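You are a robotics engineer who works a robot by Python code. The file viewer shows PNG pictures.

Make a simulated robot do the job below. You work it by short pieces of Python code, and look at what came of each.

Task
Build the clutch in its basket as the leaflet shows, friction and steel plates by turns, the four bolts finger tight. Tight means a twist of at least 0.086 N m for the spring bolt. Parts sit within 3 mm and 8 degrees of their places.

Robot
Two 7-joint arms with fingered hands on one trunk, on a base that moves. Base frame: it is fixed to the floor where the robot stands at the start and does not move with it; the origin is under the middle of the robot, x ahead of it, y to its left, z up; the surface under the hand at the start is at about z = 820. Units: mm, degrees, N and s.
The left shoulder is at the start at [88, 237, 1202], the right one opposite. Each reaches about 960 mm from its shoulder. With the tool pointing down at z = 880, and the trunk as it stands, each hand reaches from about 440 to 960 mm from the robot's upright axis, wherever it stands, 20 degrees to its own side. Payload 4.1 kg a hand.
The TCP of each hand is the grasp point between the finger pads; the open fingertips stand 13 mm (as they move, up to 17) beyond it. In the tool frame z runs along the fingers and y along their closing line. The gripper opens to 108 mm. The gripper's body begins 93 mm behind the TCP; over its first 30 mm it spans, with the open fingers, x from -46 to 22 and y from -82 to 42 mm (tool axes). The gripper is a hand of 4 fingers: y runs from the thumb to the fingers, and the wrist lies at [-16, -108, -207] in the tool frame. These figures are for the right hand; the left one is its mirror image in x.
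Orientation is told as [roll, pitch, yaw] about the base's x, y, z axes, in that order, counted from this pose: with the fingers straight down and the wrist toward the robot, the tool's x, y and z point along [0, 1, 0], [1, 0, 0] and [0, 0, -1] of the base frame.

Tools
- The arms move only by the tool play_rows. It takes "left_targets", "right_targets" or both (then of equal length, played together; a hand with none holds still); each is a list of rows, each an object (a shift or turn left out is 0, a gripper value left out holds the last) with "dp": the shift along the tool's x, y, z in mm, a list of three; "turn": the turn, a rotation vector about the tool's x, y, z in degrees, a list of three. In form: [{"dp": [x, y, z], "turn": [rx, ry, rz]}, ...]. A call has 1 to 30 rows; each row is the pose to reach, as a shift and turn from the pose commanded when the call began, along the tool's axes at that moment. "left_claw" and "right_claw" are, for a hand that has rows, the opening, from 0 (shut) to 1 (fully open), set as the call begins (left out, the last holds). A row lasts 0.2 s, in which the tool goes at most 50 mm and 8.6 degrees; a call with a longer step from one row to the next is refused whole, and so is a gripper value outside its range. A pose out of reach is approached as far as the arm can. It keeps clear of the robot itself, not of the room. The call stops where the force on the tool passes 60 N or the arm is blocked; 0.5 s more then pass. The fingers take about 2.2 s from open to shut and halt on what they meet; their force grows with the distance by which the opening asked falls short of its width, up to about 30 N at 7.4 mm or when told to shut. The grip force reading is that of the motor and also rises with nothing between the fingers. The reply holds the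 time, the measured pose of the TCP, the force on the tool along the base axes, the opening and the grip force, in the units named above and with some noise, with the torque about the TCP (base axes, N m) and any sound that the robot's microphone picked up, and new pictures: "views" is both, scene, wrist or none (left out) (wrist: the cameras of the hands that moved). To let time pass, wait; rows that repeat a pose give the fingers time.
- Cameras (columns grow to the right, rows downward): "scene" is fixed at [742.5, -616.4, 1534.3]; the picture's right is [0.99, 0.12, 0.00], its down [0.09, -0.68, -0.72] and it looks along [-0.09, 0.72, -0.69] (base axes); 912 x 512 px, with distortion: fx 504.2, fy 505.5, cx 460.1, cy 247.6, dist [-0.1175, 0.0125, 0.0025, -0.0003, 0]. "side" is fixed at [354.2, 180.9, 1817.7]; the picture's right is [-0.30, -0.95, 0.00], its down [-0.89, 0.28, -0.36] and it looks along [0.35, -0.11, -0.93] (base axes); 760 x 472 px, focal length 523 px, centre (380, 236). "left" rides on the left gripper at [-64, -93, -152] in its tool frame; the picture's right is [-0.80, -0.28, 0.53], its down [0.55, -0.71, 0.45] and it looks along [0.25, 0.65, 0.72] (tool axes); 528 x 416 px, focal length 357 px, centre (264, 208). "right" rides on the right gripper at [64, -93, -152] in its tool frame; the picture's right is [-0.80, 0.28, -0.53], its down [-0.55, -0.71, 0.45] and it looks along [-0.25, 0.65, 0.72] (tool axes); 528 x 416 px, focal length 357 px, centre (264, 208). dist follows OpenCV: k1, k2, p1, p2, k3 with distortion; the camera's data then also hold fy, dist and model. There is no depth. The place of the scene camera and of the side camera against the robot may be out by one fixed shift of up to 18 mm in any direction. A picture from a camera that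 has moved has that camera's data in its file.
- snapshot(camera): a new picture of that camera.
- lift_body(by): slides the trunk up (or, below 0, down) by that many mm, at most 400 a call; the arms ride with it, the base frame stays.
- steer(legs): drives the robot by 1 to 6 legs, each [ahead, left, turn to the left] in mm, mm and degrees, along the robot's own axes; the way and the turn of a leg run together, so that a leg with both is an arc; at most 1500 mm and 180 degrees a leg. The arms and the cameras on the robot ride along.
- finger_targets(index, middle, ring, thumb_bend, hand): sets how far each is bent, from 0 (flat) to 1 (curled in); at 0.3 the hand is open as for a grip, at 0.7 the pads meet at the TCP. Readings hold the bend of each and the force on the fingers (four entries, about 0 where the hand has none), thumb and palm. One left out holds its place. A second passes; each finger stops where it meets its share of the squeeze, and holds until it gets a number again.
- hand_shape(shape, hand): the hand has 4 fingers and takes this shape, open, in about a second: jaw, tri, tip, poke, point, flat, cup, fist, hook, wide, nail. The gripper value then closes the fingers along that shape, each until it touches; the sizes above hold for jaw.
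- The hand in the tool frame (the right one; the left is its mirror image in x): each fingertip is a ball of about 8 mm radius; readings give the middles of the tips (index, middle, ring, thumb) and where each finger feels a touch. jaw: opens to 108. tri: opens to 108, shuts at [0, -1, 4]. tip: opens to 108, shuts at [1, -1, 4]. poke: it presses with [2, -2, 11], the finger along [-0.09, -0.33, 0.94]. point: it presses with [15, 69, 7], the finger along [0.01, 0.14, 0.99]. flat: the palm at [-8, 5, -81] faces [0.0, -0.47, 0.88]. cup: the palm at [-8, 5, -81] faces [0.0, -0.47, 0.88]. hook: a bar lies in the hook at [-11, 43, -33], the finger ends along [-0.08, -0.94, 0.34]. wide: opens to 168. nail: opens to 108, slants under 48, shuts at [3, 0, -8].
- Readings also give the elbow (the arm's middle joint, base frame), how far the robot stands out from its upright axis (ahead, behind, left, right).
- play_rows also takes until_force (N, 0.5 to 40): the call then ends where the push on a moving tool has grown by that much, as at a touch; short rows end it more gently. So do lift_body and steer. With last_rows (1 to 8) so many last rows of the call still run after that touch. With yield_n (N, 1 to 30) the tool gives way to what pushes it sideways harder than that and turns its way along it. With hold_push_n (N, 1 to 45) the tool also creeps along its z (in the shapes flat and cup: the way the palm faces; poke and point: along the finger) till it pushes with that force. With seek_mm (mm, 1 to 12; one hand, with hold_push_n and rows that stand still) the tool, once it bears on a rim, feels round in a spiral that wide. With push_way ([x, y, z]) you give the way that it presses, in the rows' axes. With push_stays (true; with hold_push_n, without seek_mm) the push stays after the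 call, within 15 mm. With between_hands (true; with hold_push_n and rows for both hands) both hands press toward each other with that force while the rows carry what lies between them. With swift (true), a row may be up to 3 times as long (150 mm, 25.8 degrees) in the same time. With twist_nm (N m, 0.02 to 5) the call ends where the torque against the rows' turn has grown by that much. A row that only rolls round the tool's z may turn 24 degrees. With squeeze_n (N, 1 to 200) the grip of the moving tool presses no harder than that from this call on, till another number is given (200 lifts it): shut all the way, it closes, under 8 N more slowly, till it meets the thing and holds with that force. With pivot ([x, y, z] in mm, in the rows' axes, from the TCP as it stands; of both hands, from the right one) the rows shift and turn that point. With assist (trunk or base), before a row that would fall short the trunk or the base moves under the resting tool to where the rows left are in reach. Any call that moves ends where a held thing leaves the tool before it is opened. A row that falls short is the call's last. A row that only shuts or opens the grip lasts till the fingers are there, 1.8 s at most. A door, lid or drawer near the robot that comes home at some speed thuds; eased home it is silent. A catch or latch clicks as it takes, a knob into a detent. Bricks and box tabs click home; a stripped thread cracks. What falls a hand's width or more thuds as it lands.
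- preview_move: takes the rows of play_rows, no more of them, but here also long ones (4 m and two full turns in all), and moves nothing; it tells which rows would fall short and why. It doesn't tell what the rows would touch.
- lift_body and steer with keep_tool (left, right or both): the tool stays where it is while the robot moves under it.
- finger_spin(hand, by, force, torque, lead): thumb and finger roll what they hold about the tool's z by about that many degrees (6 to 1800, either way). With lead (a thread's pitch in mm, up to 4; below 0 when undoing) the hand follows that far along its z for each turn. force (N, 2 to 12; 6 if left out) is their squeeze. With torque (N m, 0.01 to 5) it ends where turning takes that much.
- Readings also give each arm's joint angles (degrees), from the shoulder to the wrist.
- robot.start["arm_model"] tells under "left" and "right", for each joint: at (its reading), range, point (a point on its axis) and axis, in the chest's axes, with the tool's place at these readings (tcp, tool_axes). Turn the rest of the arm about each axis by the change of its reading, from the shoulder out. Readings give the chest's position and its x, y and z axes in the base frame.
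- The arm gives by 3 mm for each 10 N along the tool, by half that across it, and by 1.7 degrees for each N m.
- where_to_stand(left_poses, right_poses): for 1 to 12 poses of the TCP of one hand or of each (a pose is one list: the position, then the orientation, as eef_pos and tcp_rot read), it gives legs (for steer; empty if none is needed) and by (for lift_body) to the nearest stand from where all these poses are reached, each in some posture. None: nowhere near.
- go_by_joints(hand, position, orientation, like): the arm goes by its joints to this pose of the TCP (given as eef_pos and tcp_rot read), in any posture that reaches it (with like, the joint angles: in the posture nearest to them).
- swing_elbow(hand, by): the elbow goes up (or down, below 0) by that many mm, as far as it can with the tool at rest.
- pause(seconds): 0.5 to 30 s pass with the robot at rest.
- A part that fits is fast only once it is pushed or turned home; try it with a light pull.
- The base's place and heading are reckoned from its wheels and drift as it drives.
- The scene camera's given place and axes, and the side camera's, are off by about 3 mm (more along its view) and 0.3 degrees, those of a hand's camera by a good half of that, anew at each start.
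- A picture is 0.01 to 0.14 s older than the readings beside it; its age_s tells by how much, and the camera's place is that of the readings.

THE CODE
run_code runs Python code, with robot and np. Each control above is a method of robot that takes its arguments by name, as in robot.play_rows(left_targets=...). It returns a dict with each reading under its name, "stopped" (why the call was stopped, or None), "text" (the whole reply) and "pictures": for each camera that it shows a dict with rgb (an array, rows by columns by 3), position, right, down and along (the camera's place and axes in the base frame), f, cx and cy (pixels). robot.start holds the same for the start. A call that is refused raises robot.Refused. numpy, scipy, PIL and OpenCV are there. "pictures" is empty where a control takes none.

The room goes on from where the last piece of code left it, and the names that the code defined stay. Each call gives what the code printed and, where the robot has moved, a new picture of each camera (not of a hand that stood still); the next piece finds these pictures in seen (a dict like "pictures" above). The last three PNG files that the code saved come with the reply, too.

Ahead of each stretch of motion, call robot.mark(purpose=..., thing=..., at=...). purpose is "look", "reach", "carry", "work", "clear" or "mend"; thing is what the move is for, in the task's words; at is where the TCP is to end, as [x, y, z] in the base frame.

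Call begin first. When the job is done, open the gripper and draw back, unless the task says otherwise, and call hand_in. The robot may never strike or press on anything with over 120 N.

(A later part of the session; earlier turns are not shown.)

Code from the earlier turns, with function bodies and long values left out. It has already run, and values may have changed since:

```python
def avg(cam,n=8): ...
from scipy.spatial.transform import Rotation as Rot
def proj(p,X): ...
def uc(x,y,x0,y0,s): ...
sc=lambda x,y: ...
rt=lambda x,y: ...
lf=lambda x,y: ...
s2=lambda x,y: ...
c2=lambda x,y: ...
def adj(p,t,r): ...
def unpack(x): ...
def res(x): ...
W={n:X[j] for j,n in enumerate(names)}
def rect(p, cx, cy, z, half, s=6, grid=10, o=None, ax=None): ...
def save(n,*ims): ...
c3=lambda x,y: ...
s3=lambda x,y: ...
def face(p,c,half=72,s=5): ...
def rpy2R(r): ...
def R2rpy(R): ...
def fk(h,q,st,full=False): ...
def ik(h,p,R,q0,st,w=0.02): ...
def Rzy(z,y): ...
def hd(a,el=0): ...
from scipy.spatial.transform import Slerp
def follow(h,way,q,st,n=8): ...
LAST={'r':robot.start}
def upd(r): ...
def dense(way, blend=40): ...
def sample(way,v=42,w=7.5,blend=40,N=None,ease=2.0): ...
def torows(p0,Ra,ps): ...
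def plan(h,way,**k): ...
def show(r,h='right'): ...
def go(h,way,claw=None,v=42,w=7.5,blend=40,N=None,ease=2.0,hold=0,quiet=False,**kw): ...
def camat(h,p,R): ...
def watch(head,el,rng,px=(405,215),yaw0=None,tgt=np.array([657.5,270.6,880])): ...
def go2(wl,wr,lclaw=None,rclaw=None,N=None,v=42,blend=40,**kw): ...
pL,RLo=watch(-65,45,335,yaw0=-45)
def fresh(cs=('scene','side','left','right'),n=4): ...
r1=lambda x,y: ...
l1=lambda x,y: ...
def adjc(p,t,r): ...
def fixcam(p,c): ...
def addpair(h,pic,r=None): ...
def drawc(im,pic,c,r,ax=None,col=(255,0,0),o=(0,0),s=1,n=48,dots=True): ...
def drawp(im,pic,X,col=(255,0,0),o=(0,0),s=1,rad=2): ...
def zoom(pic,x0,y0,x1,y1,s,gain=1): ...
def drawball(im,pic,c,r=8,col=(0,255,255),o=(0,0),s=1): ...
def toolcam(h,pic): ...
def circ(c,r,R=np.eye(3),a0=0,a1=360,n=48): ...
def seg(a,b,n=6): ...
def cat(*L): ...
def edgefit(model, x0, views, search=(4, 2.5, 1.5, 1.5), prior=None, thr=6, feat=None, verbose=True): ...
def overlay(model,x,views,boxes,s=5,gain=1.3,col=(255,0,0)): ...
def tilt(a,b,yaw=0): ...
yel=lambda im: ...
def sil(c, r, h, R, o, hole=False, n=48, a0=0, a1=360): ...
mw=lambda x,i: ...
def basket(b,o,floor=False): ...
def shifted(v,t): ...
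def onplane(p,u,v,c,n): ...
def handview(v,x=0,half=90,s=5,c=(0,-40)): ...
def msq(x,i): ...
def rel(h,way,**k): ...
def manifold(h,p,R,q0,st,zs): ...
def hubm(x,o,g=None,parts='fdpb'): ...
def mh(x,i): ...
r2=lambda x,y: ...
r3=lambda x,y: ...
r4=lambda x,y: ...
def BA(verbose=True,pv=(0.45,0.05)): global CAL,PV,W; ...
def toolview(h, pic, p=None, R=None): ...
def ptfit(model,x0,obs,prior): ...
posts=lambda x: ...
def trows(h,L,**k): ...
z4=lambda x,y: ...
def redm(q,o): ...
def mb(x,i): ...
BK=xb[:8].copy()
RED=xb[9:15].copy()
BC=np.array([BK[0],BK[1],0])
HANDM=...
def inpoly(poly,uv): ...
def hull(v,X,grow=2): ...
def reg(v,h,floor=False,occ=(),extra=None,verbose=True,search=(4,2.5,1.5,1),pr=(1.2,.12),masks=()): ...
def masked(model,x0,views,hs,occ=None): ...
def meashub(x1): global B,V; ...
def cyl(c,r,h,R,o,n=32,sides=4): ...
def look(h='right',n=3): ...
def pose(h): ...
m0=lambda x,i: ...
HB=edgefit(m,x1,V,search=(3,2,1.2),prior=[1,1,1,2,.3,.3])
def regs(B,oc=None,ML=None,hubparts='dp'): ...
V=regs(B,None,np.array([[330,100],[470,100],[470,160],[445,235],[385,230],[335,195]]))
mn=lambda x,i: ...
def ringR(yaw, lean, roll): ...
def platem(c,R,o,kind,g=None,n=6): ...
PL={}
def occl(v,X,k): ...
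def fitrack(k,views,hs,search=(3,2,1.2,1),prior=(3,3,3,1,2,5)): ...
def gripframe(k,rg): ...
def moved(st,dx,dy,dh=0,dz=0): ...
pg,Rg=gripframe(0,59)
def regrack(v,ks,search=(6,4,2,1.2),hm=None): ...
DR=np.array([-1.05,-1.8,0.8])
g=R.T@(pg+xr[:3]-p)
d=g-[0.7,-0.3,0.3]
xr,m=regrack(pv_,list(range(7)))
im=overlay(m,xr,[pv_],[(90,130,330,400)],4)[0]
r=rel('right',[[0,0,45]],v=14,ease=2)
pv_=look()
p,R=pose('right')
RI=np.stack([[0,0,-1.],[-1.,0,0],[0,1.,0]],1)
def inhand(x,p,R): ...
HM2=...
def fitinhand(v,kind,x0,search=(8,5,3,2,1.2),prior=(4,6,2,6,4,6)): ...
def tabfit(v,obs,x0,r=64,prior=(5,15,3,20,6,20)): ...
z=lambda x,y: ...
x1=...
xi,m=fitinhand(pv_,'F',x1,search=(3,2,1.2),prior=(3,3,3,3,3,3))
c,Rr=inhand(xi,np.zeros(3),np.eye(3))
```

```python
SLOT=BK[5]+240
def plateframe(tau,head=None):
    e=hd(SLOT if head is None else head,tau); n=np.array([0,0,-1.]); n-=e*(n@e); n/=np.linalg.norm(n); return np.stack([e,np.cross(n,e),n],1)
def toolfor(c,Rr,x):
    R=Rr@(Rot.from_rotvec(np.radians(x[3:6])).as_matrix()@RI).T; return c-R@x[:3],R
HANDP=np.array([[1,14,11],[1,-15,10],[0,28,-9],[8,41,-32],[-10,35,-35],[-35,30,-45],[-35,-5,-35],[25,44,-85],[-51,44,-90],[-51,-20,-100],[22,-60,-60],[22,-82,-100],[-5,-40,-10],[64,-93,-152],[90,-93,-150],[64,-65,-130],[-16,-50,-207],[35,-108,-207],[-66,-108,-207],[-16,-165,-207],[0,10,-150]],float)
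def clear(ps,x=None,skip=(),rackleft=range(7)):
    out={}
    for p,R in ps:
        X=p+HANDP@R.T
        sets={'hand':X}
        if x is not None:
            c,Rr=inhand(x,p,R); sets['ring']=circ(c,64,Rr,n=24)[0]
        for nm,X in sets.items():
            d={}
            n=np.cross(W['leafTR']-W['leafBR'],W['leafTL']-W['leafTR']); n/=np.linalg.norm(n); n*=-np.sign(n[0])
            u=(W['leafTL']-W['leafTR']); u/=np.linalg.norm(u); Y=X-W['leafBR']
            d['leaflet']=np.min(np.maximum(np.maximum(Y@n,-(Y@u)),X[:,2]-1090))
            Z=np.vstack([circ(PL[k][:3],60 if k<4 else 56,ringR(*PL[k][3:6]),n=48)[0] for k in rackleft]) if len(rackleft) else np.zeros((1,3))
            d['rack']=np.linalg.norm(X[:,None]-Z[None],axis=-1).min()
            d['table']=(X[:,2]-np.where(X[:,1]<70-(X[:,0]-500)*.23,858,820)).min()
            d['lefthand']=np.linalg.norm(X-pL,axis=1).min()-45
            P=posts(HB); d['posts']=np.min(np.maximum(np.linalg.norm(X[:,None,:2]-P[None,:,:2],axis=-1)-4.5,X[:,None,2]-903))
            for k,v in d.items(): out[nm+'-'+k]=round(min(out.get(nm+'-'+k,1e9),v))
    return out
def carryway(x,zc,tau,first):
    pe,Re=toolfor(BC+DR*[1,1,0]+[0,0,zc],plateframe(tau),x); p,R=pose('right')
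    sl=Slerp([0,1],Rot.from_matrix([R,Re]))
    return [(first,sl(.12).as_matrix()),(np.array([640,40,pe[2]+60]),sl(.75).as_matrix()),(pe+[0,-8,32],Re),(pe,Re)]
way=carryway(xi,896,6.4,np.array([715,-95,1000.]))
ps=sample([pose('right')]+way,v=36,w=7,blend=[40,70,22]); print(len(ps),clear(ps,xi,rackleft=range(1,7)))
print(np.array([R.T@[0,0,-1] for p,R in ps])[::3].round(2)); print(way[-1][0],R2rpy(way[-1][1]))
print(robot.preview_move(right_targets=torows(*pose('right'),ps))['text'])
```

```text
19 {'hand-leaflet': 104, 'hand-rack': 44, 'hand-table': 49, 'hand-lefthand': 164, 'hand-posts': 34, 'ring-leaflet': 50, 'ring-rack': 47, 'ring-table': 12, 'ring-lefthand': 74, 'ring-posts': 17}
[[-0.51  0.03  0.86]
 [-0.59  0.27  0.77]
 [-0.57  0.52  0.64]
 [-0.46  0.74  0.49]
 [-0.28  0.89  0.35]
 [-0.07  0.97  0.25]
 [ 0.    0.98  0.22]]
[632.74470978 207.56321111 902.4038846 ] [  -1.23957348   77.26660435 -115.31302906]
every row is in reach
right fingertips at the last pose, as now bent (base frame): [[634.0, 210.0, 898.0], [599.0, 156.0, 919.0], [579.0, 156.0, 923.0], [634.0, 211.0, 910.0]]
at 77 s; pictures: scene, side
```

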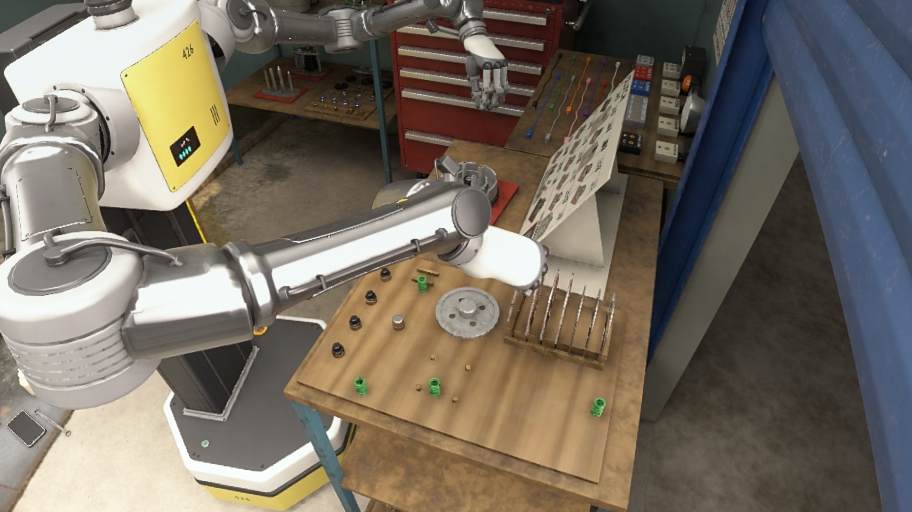

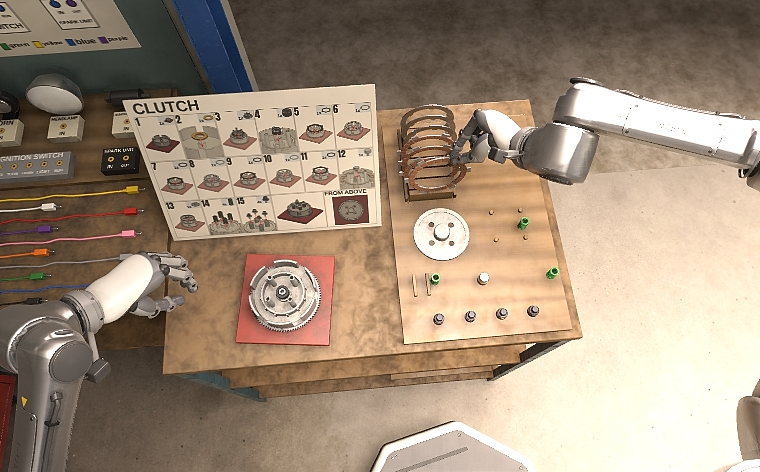

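```python
way=carryway(xi,922,6.4,np.array([715,-95,1002.]))
way[2]=(way[3][0]+[0,-10,18],way[2][1])
r=go('right',way,v=36,w=7,blend=[40,70,22],hold=1,squeeze_n=24); print(r['right_fingertips'],r['right_joint angles'],r['right_elbow'])
B=fresh(n=3); pv_=toolview('right',B['right']['raw'])
save('a.png',zoom(B['left'],300,80,528,330,3.6,1.3),zoom(B['right'],90,180,330,400,3.6,1.3))
```

```text
t 82.3 stop None | right [634.1, 206.5, 930.1] [-1.2, 77.2, -115.1] F [0.0, 0.3, 0.1] M [-0.06, 0.02, 0.02] w 0.0 gf 23.4 [22.8, 0.0, 0.0, 0.1, 22.6, 0.0]
    ["right joints allow a turn about the tool's z of: [230.0, -50.0]"]
[[1.6, 5.3, 3.9], [-9.0, -2.3, -62.6], [-26.9, -4.2, -70.8], [1.4, -7.6, 2.9]] [67.5, 32.3, -69.8, 101.5, -117.8, 51.2, 18.0] [518.1, -284.1, 1102.6]
at 82 s; pictures: scene, right, side, a.png
```

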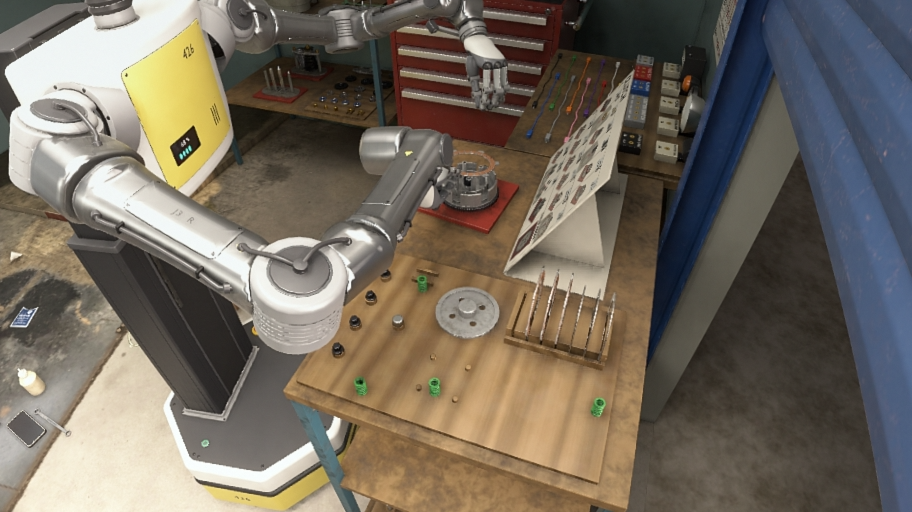

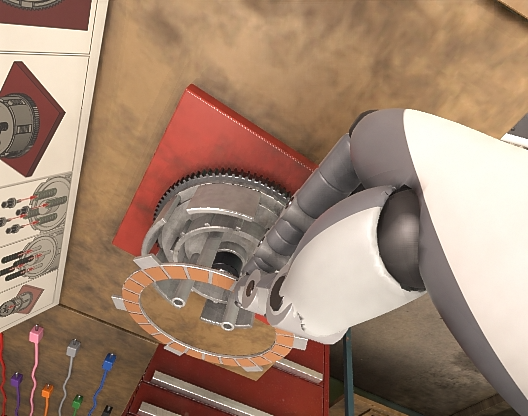

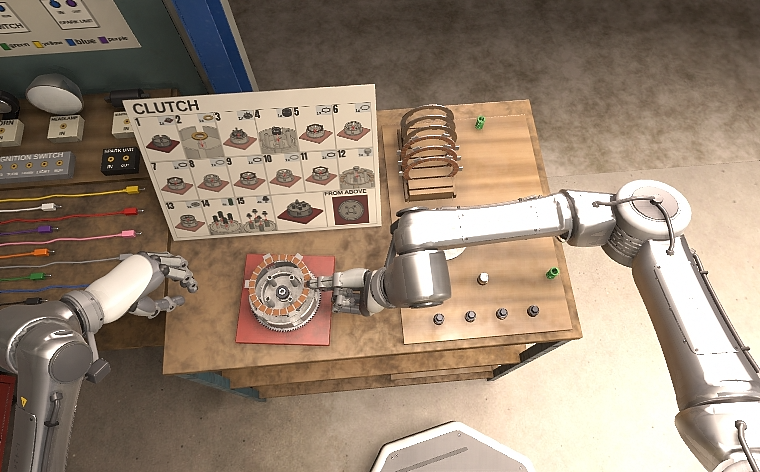

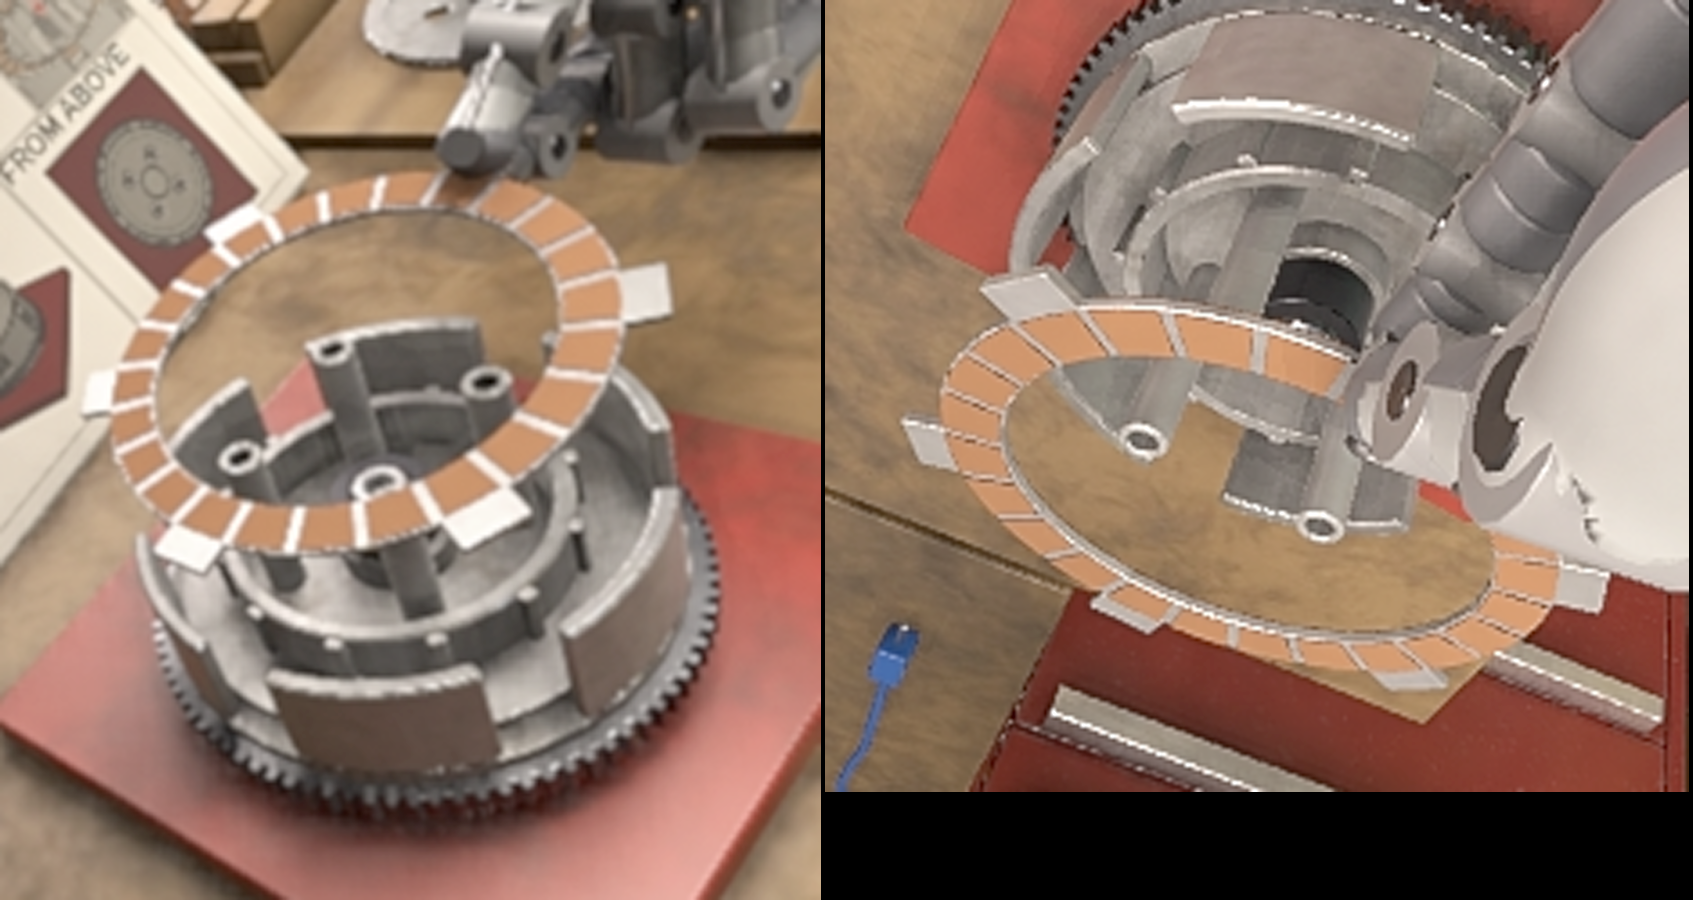

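```python
def handhull(p,R): return [p+np.array(X,float)@R.T for X in ([[-7,-16,11],[9,-16,11],[9,14,11],[-7,14,11],[-12,-40,-10],[12,-40,-10],[-9,30,-9],[11,30,-9],[-15,-70,-60],[25,-70,-60],[18,42,-35],[-38,35,-45],[25,44,-90],[-51,44,-90],[-51,-20,-100],[22,-82,-100]],)]
def ringocc(v,X,c,Rr):
    o=np.array(v['position']); n=Rr[:,2]; t=((c-o)@n)/((X-o)@n); rr=np.linalg.norm(o+t[:,None]*(X-o)-c,axis=1); return (t<1)&(t>0)&(rr>41)&(rr<66)
def wallocc(v,X,m=1.0):
    # is X hidden by the basket's wall, the drum or a post
    o=np.array(v['position']); bad=np.zeros(len(X),bool); D=o-X; D/=np.linalg.norm(D,axis=1)[:,None]; P=posts(HB)
    for s_ in np.arange(1.5,150,1.):
        Y=X+D*s_; rr=np.hypot(Y[:,0]-BC[0],Y[:,1]-BC[1]); an=(np.degrees(np.arctan2(Y[:,1]-BC[1],Y[:,0]-BC[0]))-BK[5]+30)%60-30
        bad|=(rr>58.1)&(rr<62+m)&(Y[:,2]<880.4+m)&(np.abs(an)>8)
        bad|=(rr>37-m)&(rr<40.5)&(Y[:,2]<873+m)
        bad|=(np.linalg.norm(Y[:,None,:2]-P[None,:,:2],axis=-1).min(1)<4.5+m)&(Y[:,2]<903+m)
    return bad
def regv(v,h,ring=None,hand=True,shift=True,verbose=False,search=(5,3,2,1.2),pr=(1.5,.12),hub='dp'):
    if h in('left','right') and shift: v=shifted(v,-DR)
    def tf(X,x):
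        c=np.array(v['position']); return (X-c-x[:3])@Rot.from_rotvec(np.radians(x[3:])).as_matrix()+c
    b2=redm(RED,v['position']); k2=~inpoly(hull(v,np.vstack([circ(BC+[0,0,881],63)[0],circ(BC+[0,0,842],69)[0]])),proj(v,b2[0]))
    b1=basket(BK,v['position'],False); b3=cat(*[circ([BC[0],BC[1],BK[7]],62,a0=BK[5]+60*k+13,a1=BK[5]+60*k+50,n=6) for k in range(6) if (v['position']-BC-hd(BK[5]+60*k+30)*62)@hd(BK[5]+60*k+30)>0])
    L=[b1,(b2[0][k2],b2[1][k2]),b3]+([hubm(HB,v['position'],parts=hub)] if hub else []); base=cat(*L); u=proj(v,base[0]); keep=np.ones(len(u),bool)
    if h in HANDM: keep&=~inpoly(HANDM[h],u)
    if h!='right' and hand:
        p,R=pose('right'); keep&=~inpoly(hull(v,handhull(p-DR,R)[0]),u)
    if ring is not None: keep&=~ringocc(v,base[0],*ring)
    base=(base[0][keep],base[1][keep])
    x=edgefit(lambda x,i:(tf(base[0],x),base[1]),np.zeros(6),[v],search=search,prior=[pr[0]]*3+[pr[1]]*3,verbose=verbose)
    q=adj(v,x[:3],x[3:]); q['regpts']=base[0]; q['regx']=x; return q
def descr(c,Rr):
    n=Rr[:,2]*np.sign(Rr[2,2]); e=hd(SLOT); t=hd(SLOT+90)
    return dict(off=(c-BC).round(2).tolist(),head=round(np.degrees(np.arctan2(Rr[1,0],Rr[0,0]))%360,2),tau=round(np.degrees(np.arcsin(-n@e)),2),roll=round(np.degrees(np.arcsin(-n@t)),2))
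def measplate(kind,x,held=True,hs=('left','right','side'),search=(6,4,2,1.2),c0=None,prior=(4,4,4,3,3,3)):
    global B,V
    B=fresh(hs,n=3); p,R=pose('right')
    if held:
        c,Rr=inhand(x,p-DR,R)
    else: c,Rr=c0
    V=[regv(B[h],h,(c,Rr)) for h in hs]; print('reg',[v['regx'].round(1).tolist() for v in V])
    def m0(y,i): return platem(c+y[:3],Rot.from_rotvec(np.radians(y[3:])).as_matrix()@Rr,V[i]['position'],kind,n=8)
    def oc(i,X,u):
        b=wallocc(V[i],X)
        if hs[i]!='right': b|=inpoly(hull(V[i],handhull(p-DR,R)[0]),u)
        return b
    m=masked(m0,np.zeros(6),V,hs,oc); y=edgefit(m,np.zeros(6),V,search=search,prior=prior)
    c2_,R2=c+y[:3],Rot.from_rotvec(np.radians(y[3:])).as_matrix()@Rr; print(descr(c2_,R2))
    bx={}
    for i,h in enumerate(hs[:2]):
        u=proj(V[i],np.vstack([circ(c2_,66,R2)[0],circ(BC+[0,0,860],66)[0]])); lo=np.maximum(u.min(0)-6,0).astype(int); hi=np.minimum(u.max(0)+6,V[i]['rgb'].shape[1::-1]).astype(int); bx[i]=(lo[0],lo[1],hi[0],hi[1])
    sc_=min(4.6,1640/sum(b[2]-b[0] for b in bx.values()))
    ims=overlay(m,y,V[:2],list(bx.values()),sc_)
    for i in bx: drawp(ims[i],V[i],V[i]['regpts'],(0,255,255),bx[i][:2],sc_,1)
    save('a.png',*ims); return c2_,R2
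xi,m=fitinhand(pv_,'F',xi,search=(6,4,2,1.2),prior=(3,3,3,3,3,3))
c,Rr=measplate('F',xi)
```

```text
fit [-2.75 -7.23 63.75  6.21 -3.65 -0.92] n [114] med 0.32
reg [[-0.5, -1.3, -2.0, -0.5, -0.1, -0.0], [-0.4, -2.6, -2.0, 0.2, 0.2, 0.0], [-8.7, -0.0, -3.2, 0.0, -0.5, -0.1]]
fit [-1.76 -2.32 -0.5  -0.07  0.11 -0.21] n [118, 119, 131] med 0.31
{'off': [0.37, -3.04, 921.99], 'head': np.float64(249.6), 'tau': np.float64(6.68), 'roll': np.float64(-0.2)}
at 82 s; pictures: a.png
```

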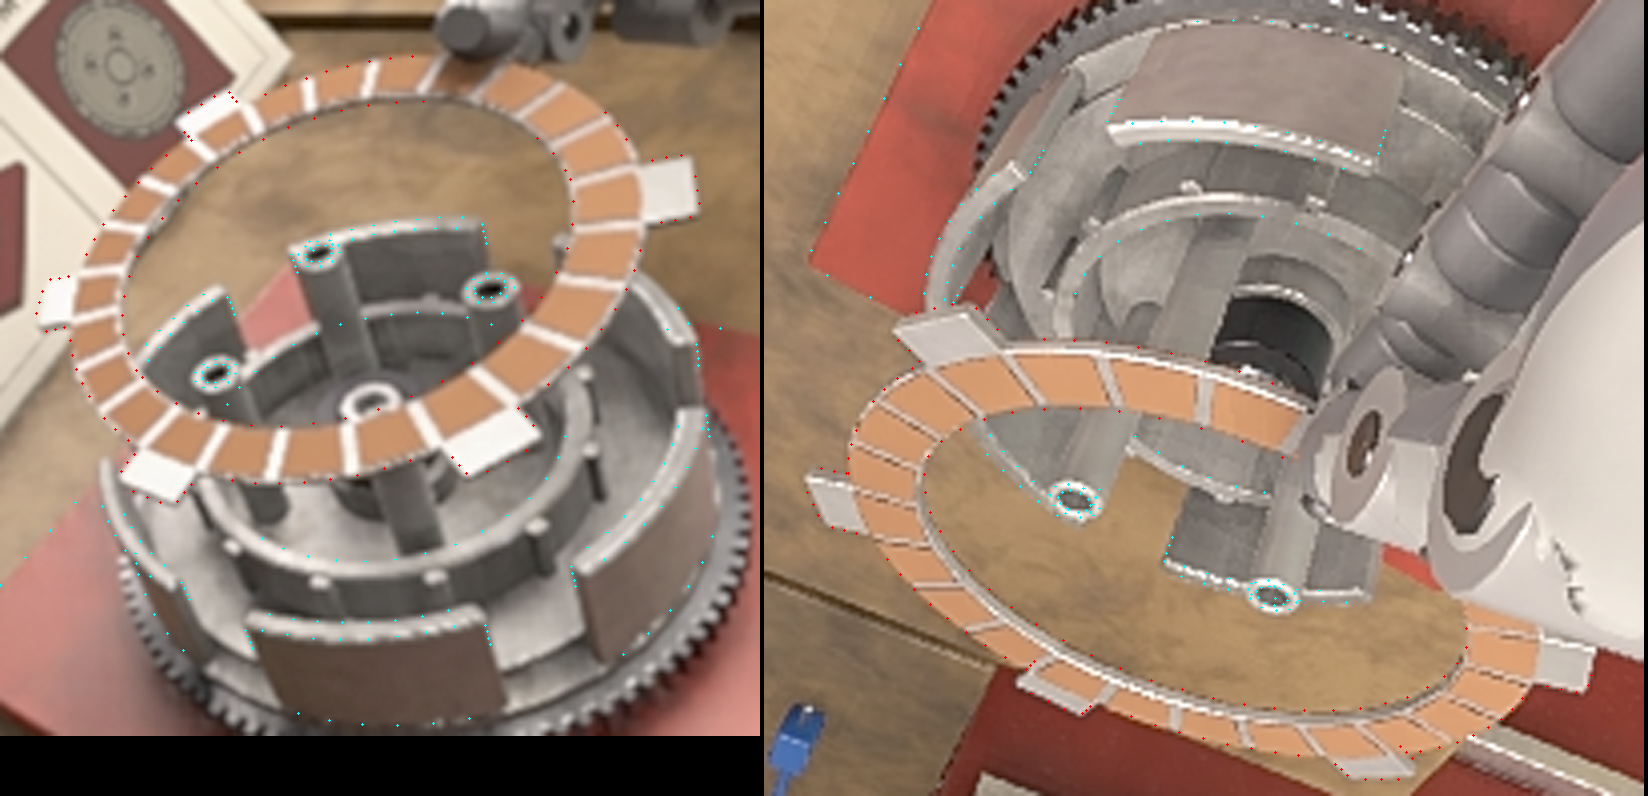

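```python
def moveplate(c,Rr,targets,**k):
    p,R=pose('right'); pw=p-DR; way=[]
    for ct,Rt in targets:
        dR=Rt@Rr.T; way.append((ct+dR@(pw-c)+DR,dR@R))
    return go('right',way,**k)
def sync(c,Rr):
    p,R=pose('right'); return np.r_[R.T@(c-(p-DR)),np.degrees(Rot.from_matrix(R.T@Rr@RI.T).as_rotvec())]
xi=sync(c,Rr); print(xi)
PF=plateframe(6.4)
r=moveplate(c,Rr,[(BC+[0,0,912],PF),(BC+[0,0,890],PF)],v=10,blend=5)
c,Rr=measplate('F',xi,hs=('left','right'))
```

```text
[-3.40999956 -6.10703144 61.09500048  6.10710403 -3.45875824 -0.81034189]
t 84.0 stop None | right [631.7, 210.7, 897.8] [-0.5, 77.4, -113.5] F [0.1, 0.2, 0.3] M [0.0, 0.02, 0.0] w 0.0 gf 23.8 [22.6, 0.0, 0.0, 0.1, 22.3, 0.0]
    ["right joints allow a turn about the tool's z of: [230.0, -40.0]"]
reg [[0.2, -1.5, 1.1, -0.1, -0.0, -0.3], [-0.2, -2.2, -0.1, 0.2, 0.0, -0.0]]
fit [ 1.21 -1.01  0.82 -0.18 -0.35 -0.39] n [119, 106] med 0.37
{'off': [-1.2, 0.18, 889.5], 'head': np.float64(250.04), 'tau': np.float64(6.58), 'roll': np.float64(0.38)}
at 84 s; pictures: scene, right, side, a.png
```

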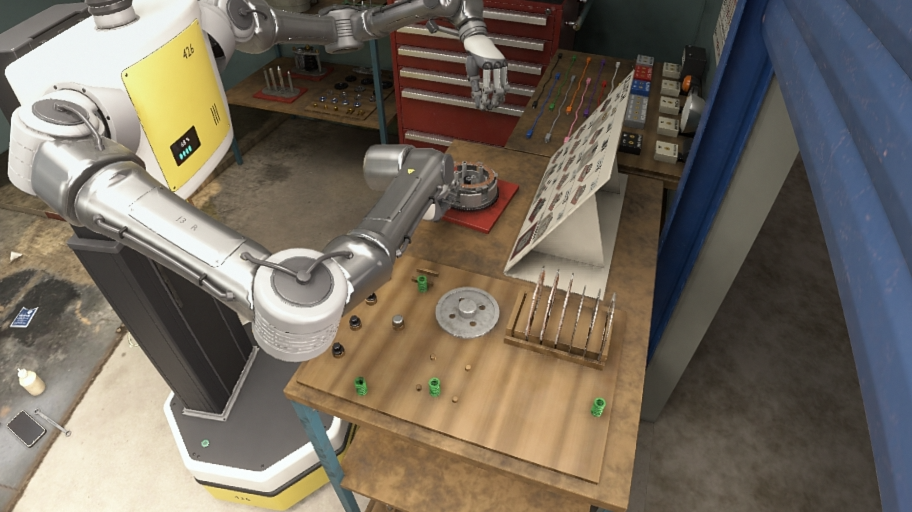

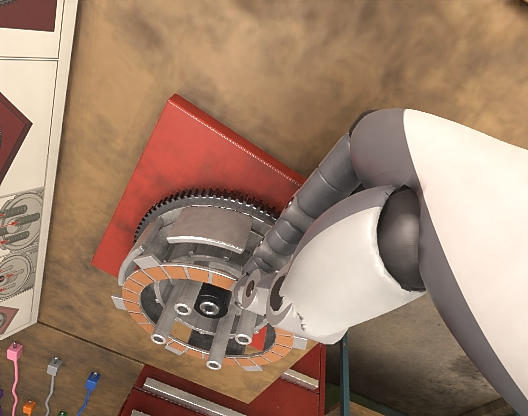

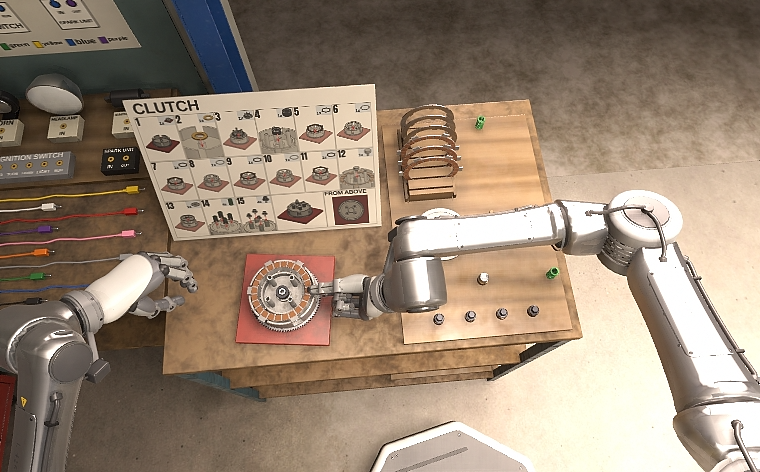

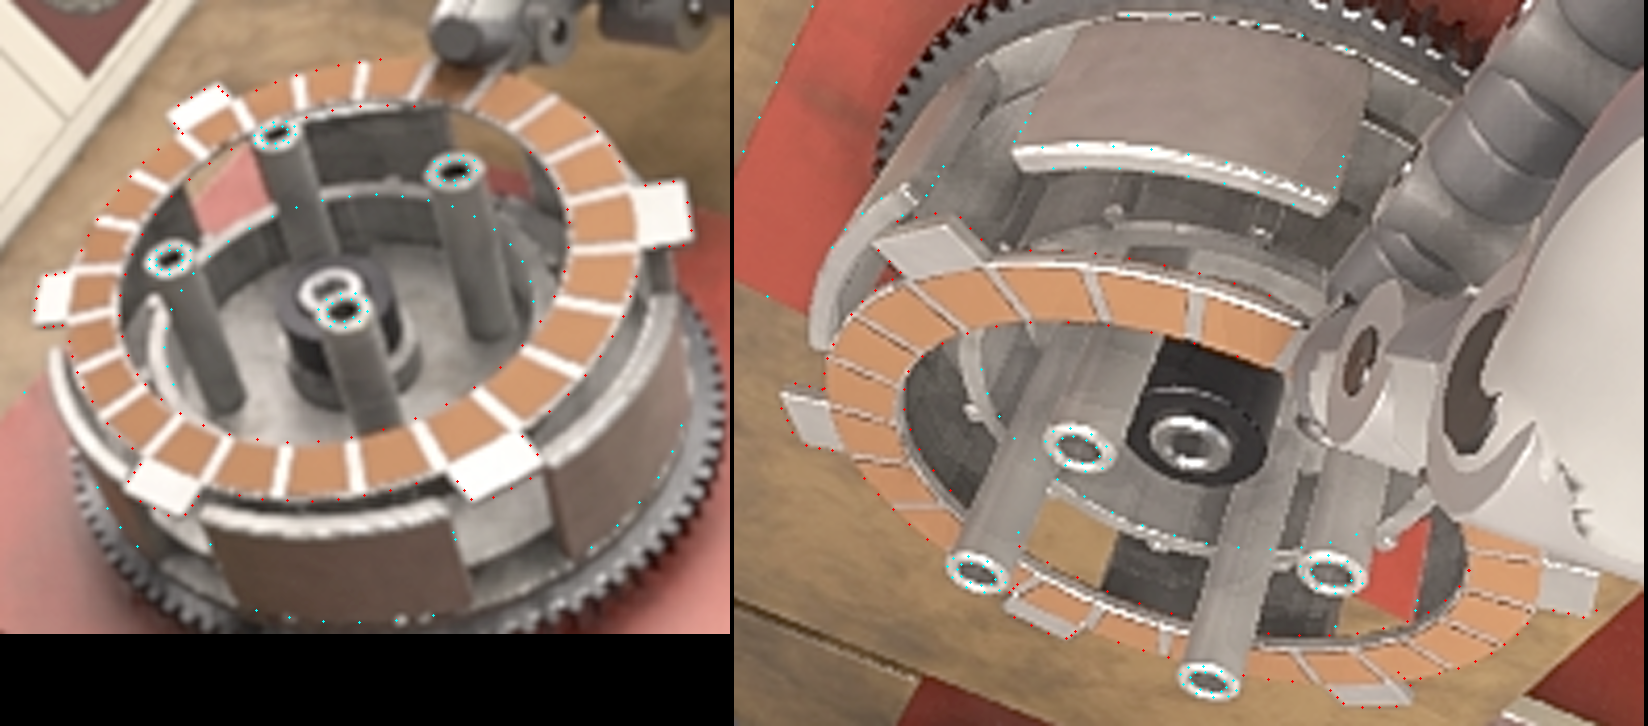

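```python
xi=sync(c,Rr); print(xi)
r=moveplate(c,Rr,[(BC+[0,0,887],PF),(BC+[0,0,865.5],PF)],v=4.5,blend=1,ease=1,until_force=2.5)
c,Rr=measplate('F',xi,hs=('left','right'))
```

```text
[-1.90588292 -6.81232432 60.46419353  6.0705133  -3.01038723 -1.12640931]
t 85.9 stop None | right [634.7, 210.1, 874.0] [-1.9, 77.7, -114.3] F [-0.1, 0.0, -0.1] M [0.01, -0.01, -0.02] w 0.0 gf 23.9 [22.6, 0.0, 0.1, 0.0, 22.3, 0.0]
    ["right joints allow a turn about the tool's z of: [230.0, -40.0]"]
reg [[-0.9, -1.9, -0.0, -0.2, -0.1, -0.0], [-1.8, -1.8, -1.2, 0.3, 0.1, -0.1]]
fit [-1.11  0.47 -0.77 -0.02  0.24 -0.07] n [82, 47] med 0.21
{'off': [0.22, 0.12, 865.42], 'head': np.float64(250.56), 'tau': np.float64(6.35), 'roll': np.float64(-0.04)}
at 86 s; pictures: scene, right, side, a.png
```

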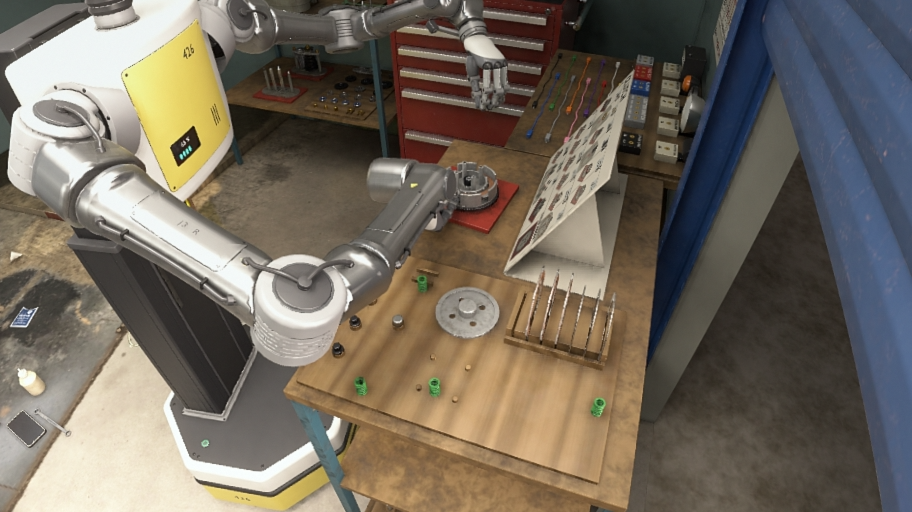

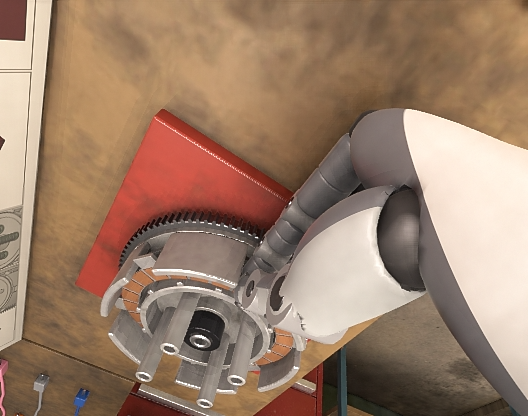

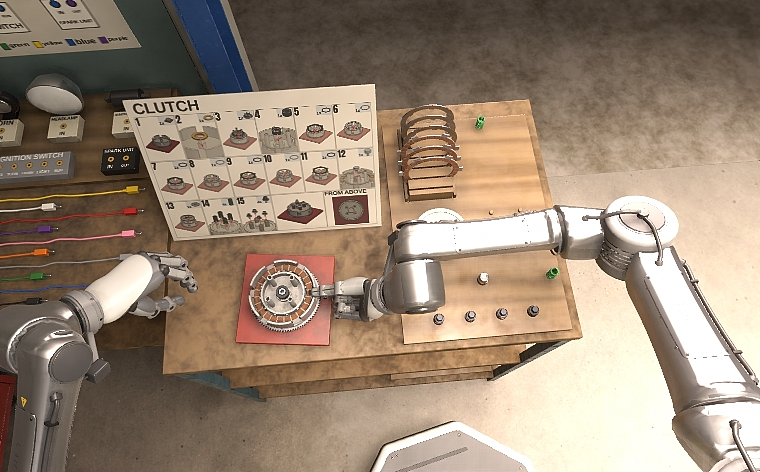

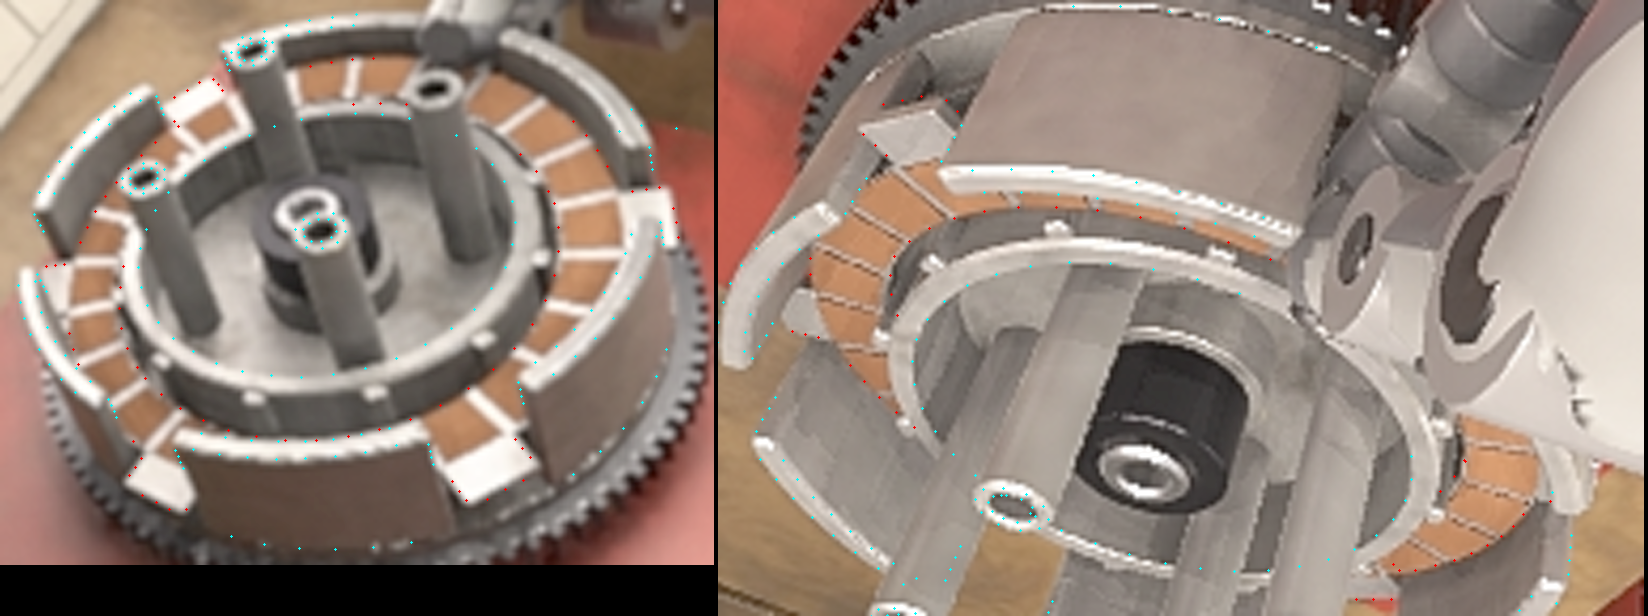

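```python
def brows(h,L,**k):
    p,R=pose(h); return trows(h,[R.T@np.array(l,float) for l in L],**k)
e=hd(SLOT)
robot.mark(purpose='clear',thing='friction plate 1',at=(pose('right')[0]+e*24).round(1).tolist())
r=brows('right',[0*e,0*e,0*e,2*e,5*e,9*e,15*e,24*e+[0,0,3]],claw=0.06); print(r['right_fingertips'])
c,Rr=measplate('F',None,held=False,hs=('left','right'),c0=(BC+[0,0,858.3],plateframe(0)),search=(3,2,1.2),prior=(2,2,2,1,1,3))
```

```text
t 88.6 stop None | right [625.6, 187.5, 876.3] [-1.9, 77.7, -114.4] F [-0.1, 0.2, 0.3] M [0.02, -0.01, 0.0] w 4.3 gf 0.0 [0.1, 0.0, 0.1, 0.1, 0.0, 0.1]
    ["right joints allow a turn about the tool's z of: [240.0, -40.0]"]
[[0.7, 10.0, 5.0], [-8.9, -4.0, -57.3], [-27.4, -8.0, -63.0], [0.6, -12.8, 2.7]]
reg [[-0.7, -1.8, -0.2, -0.3, -0.1, -0.0], [-1.5, -2.3, -2.1, 0.3, 0.1, 0.0]]
fit [-0.22 -0.27  0.05  0.42 -0.19  0.2 ] n [69, 35] med 0.22
{'off': [-0.22, -0.27, 858.35], 'head': np.float64(250.74), 'tau': np.float64(-0.46), 'roll': np.float64(0.04)}
at 89 s; pictures: scene, right, side, a.png
```

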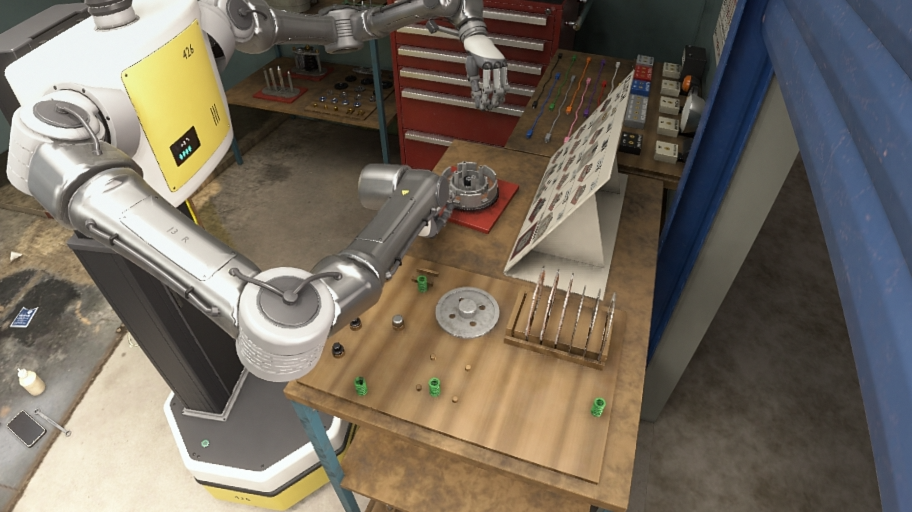

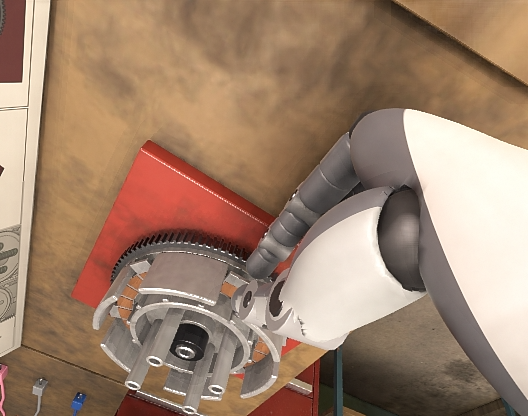

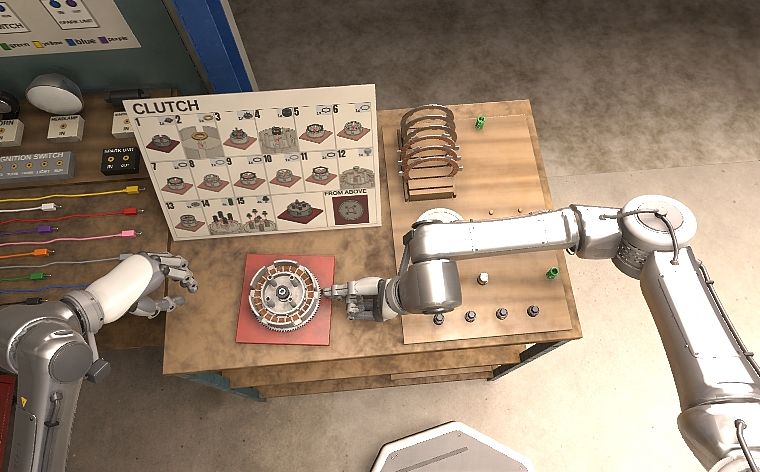

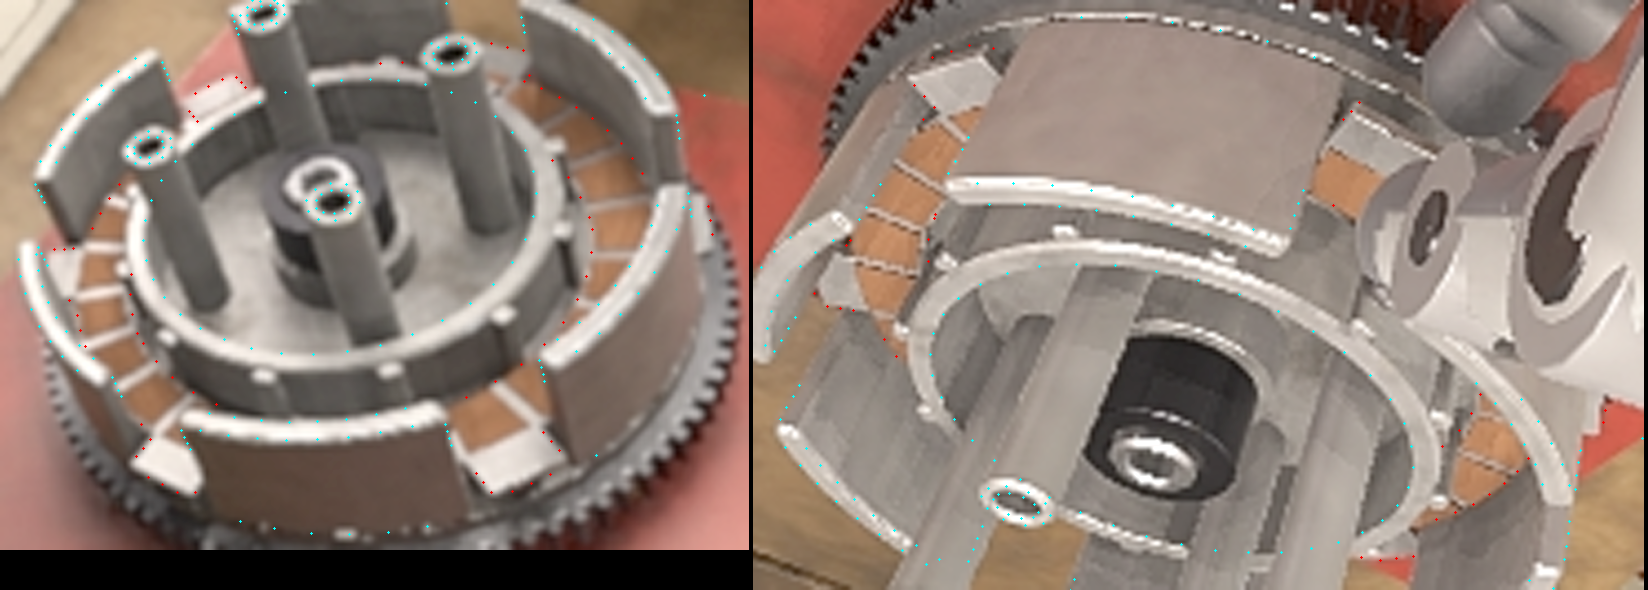

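```python
LEFT=[1,2,3,4,5,6]
def toplate(k,rg,name,back=36):
    pg,Rg=gripframe(k,rg); hov=pg-Rg[:,2]*back+DR; p,R=pose('right'); sl=Slerp([0,1],Rot.from_matrix([R,Rg]))
    way=[(p+hd(SLOT)*30+[0,0,60],sl(.08).as_matrix()),(np.array([hov[0]-75,hov[1]+10,hov[2]+45]),sl(.85).as_matrix()),(hov,Rg)]
    ps=sample([(p,R)]+way,v=45,w=8,blend=[50,60]); cl=clear(ps,rackleft=LEFT); print(len(ps),cl)
    t=robot.preview_move(right_targets=torows(p,R,ps))['text']; print(t.split('\n')[0])
    assert t.startswith('every') and cl['hand-leaflet']>25 and cl['hand-rack']>12
    robot.mark(purpose='reach',thing=name,at=(pg+DR).round(1).tolist())
    r=go('right',way,v=45,w=8,blend=[50,60],claw=0.07 if k<4 else 0.06); print(r['right_fingertips'],r['right_joint angles'],r['right_elbow'])
    return seegrip(k,rg)
def seegrip(k,rg):
    global pv_
    pg,Rg=gripframe(k,rg); pv_=look(); p,R=pose('right'); v=shifted(pv_,-DR)
    xr,m=regrack(v,[k]+[j for j in LEFT if j!=k]); g=R.T@(pg+xr[:3]+DR-p); print('grip point in tool',g, 'rot',np.degrees(Rot.from_matrix(R.T@Rg).as_rotvec()))
    im=overlay(m,xr,[v],[(70,150,330,416)],4)[0]
    for t in np.array(LAST['r']['right_fingertips'])[[0,3]]: drawball(im,pv_,p+R@t,7,o=(70,150),s=4)
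    save('a.png',im); return g
del PL[0]
g=toplate(6,51.3,'steel plate 1')
```

```text
17 {'hand-leaflet': 59, 'hand-rack': 28, 'hand-table': 40, 'hand-lefthand': 195, 'hand-posts': 60}
every row is in reach
t 92.7 stop None | right [915.7, -121.4, 973.0] [10.1, 0.2, -12.7] F [-0.2, -0.1, -0.1] M [0.0, 0.01, -0.02] w 6.9 gf 0.1 [0.1, 0.1, 0.0, 0.0, 0.0, 0.1]
    ["right joints allow a turn about the tool's z of: [60.0, -20.0]"]
[[0.7, 10.9, 4.3], [-8.6, -3.3, -51.5], [-27.2, -8.9, -60.0], [0.4, -12.3, 3.8]] [83.3, 45.0, -80.5, 56.5, -104.6, 50.9, -127.6] [515.9, -326.1, 1233.2]
fit [-1.36  2.72  0.81 -0.86  0.43  0.29] n [202] med 0.24
grip point in tool [ 1.48027677 -2.18716196 33.55490507] rot [-0.05791926 -0.04229468  0.14711667]
at 93 s; pictures: scene, right, side, a.png
```

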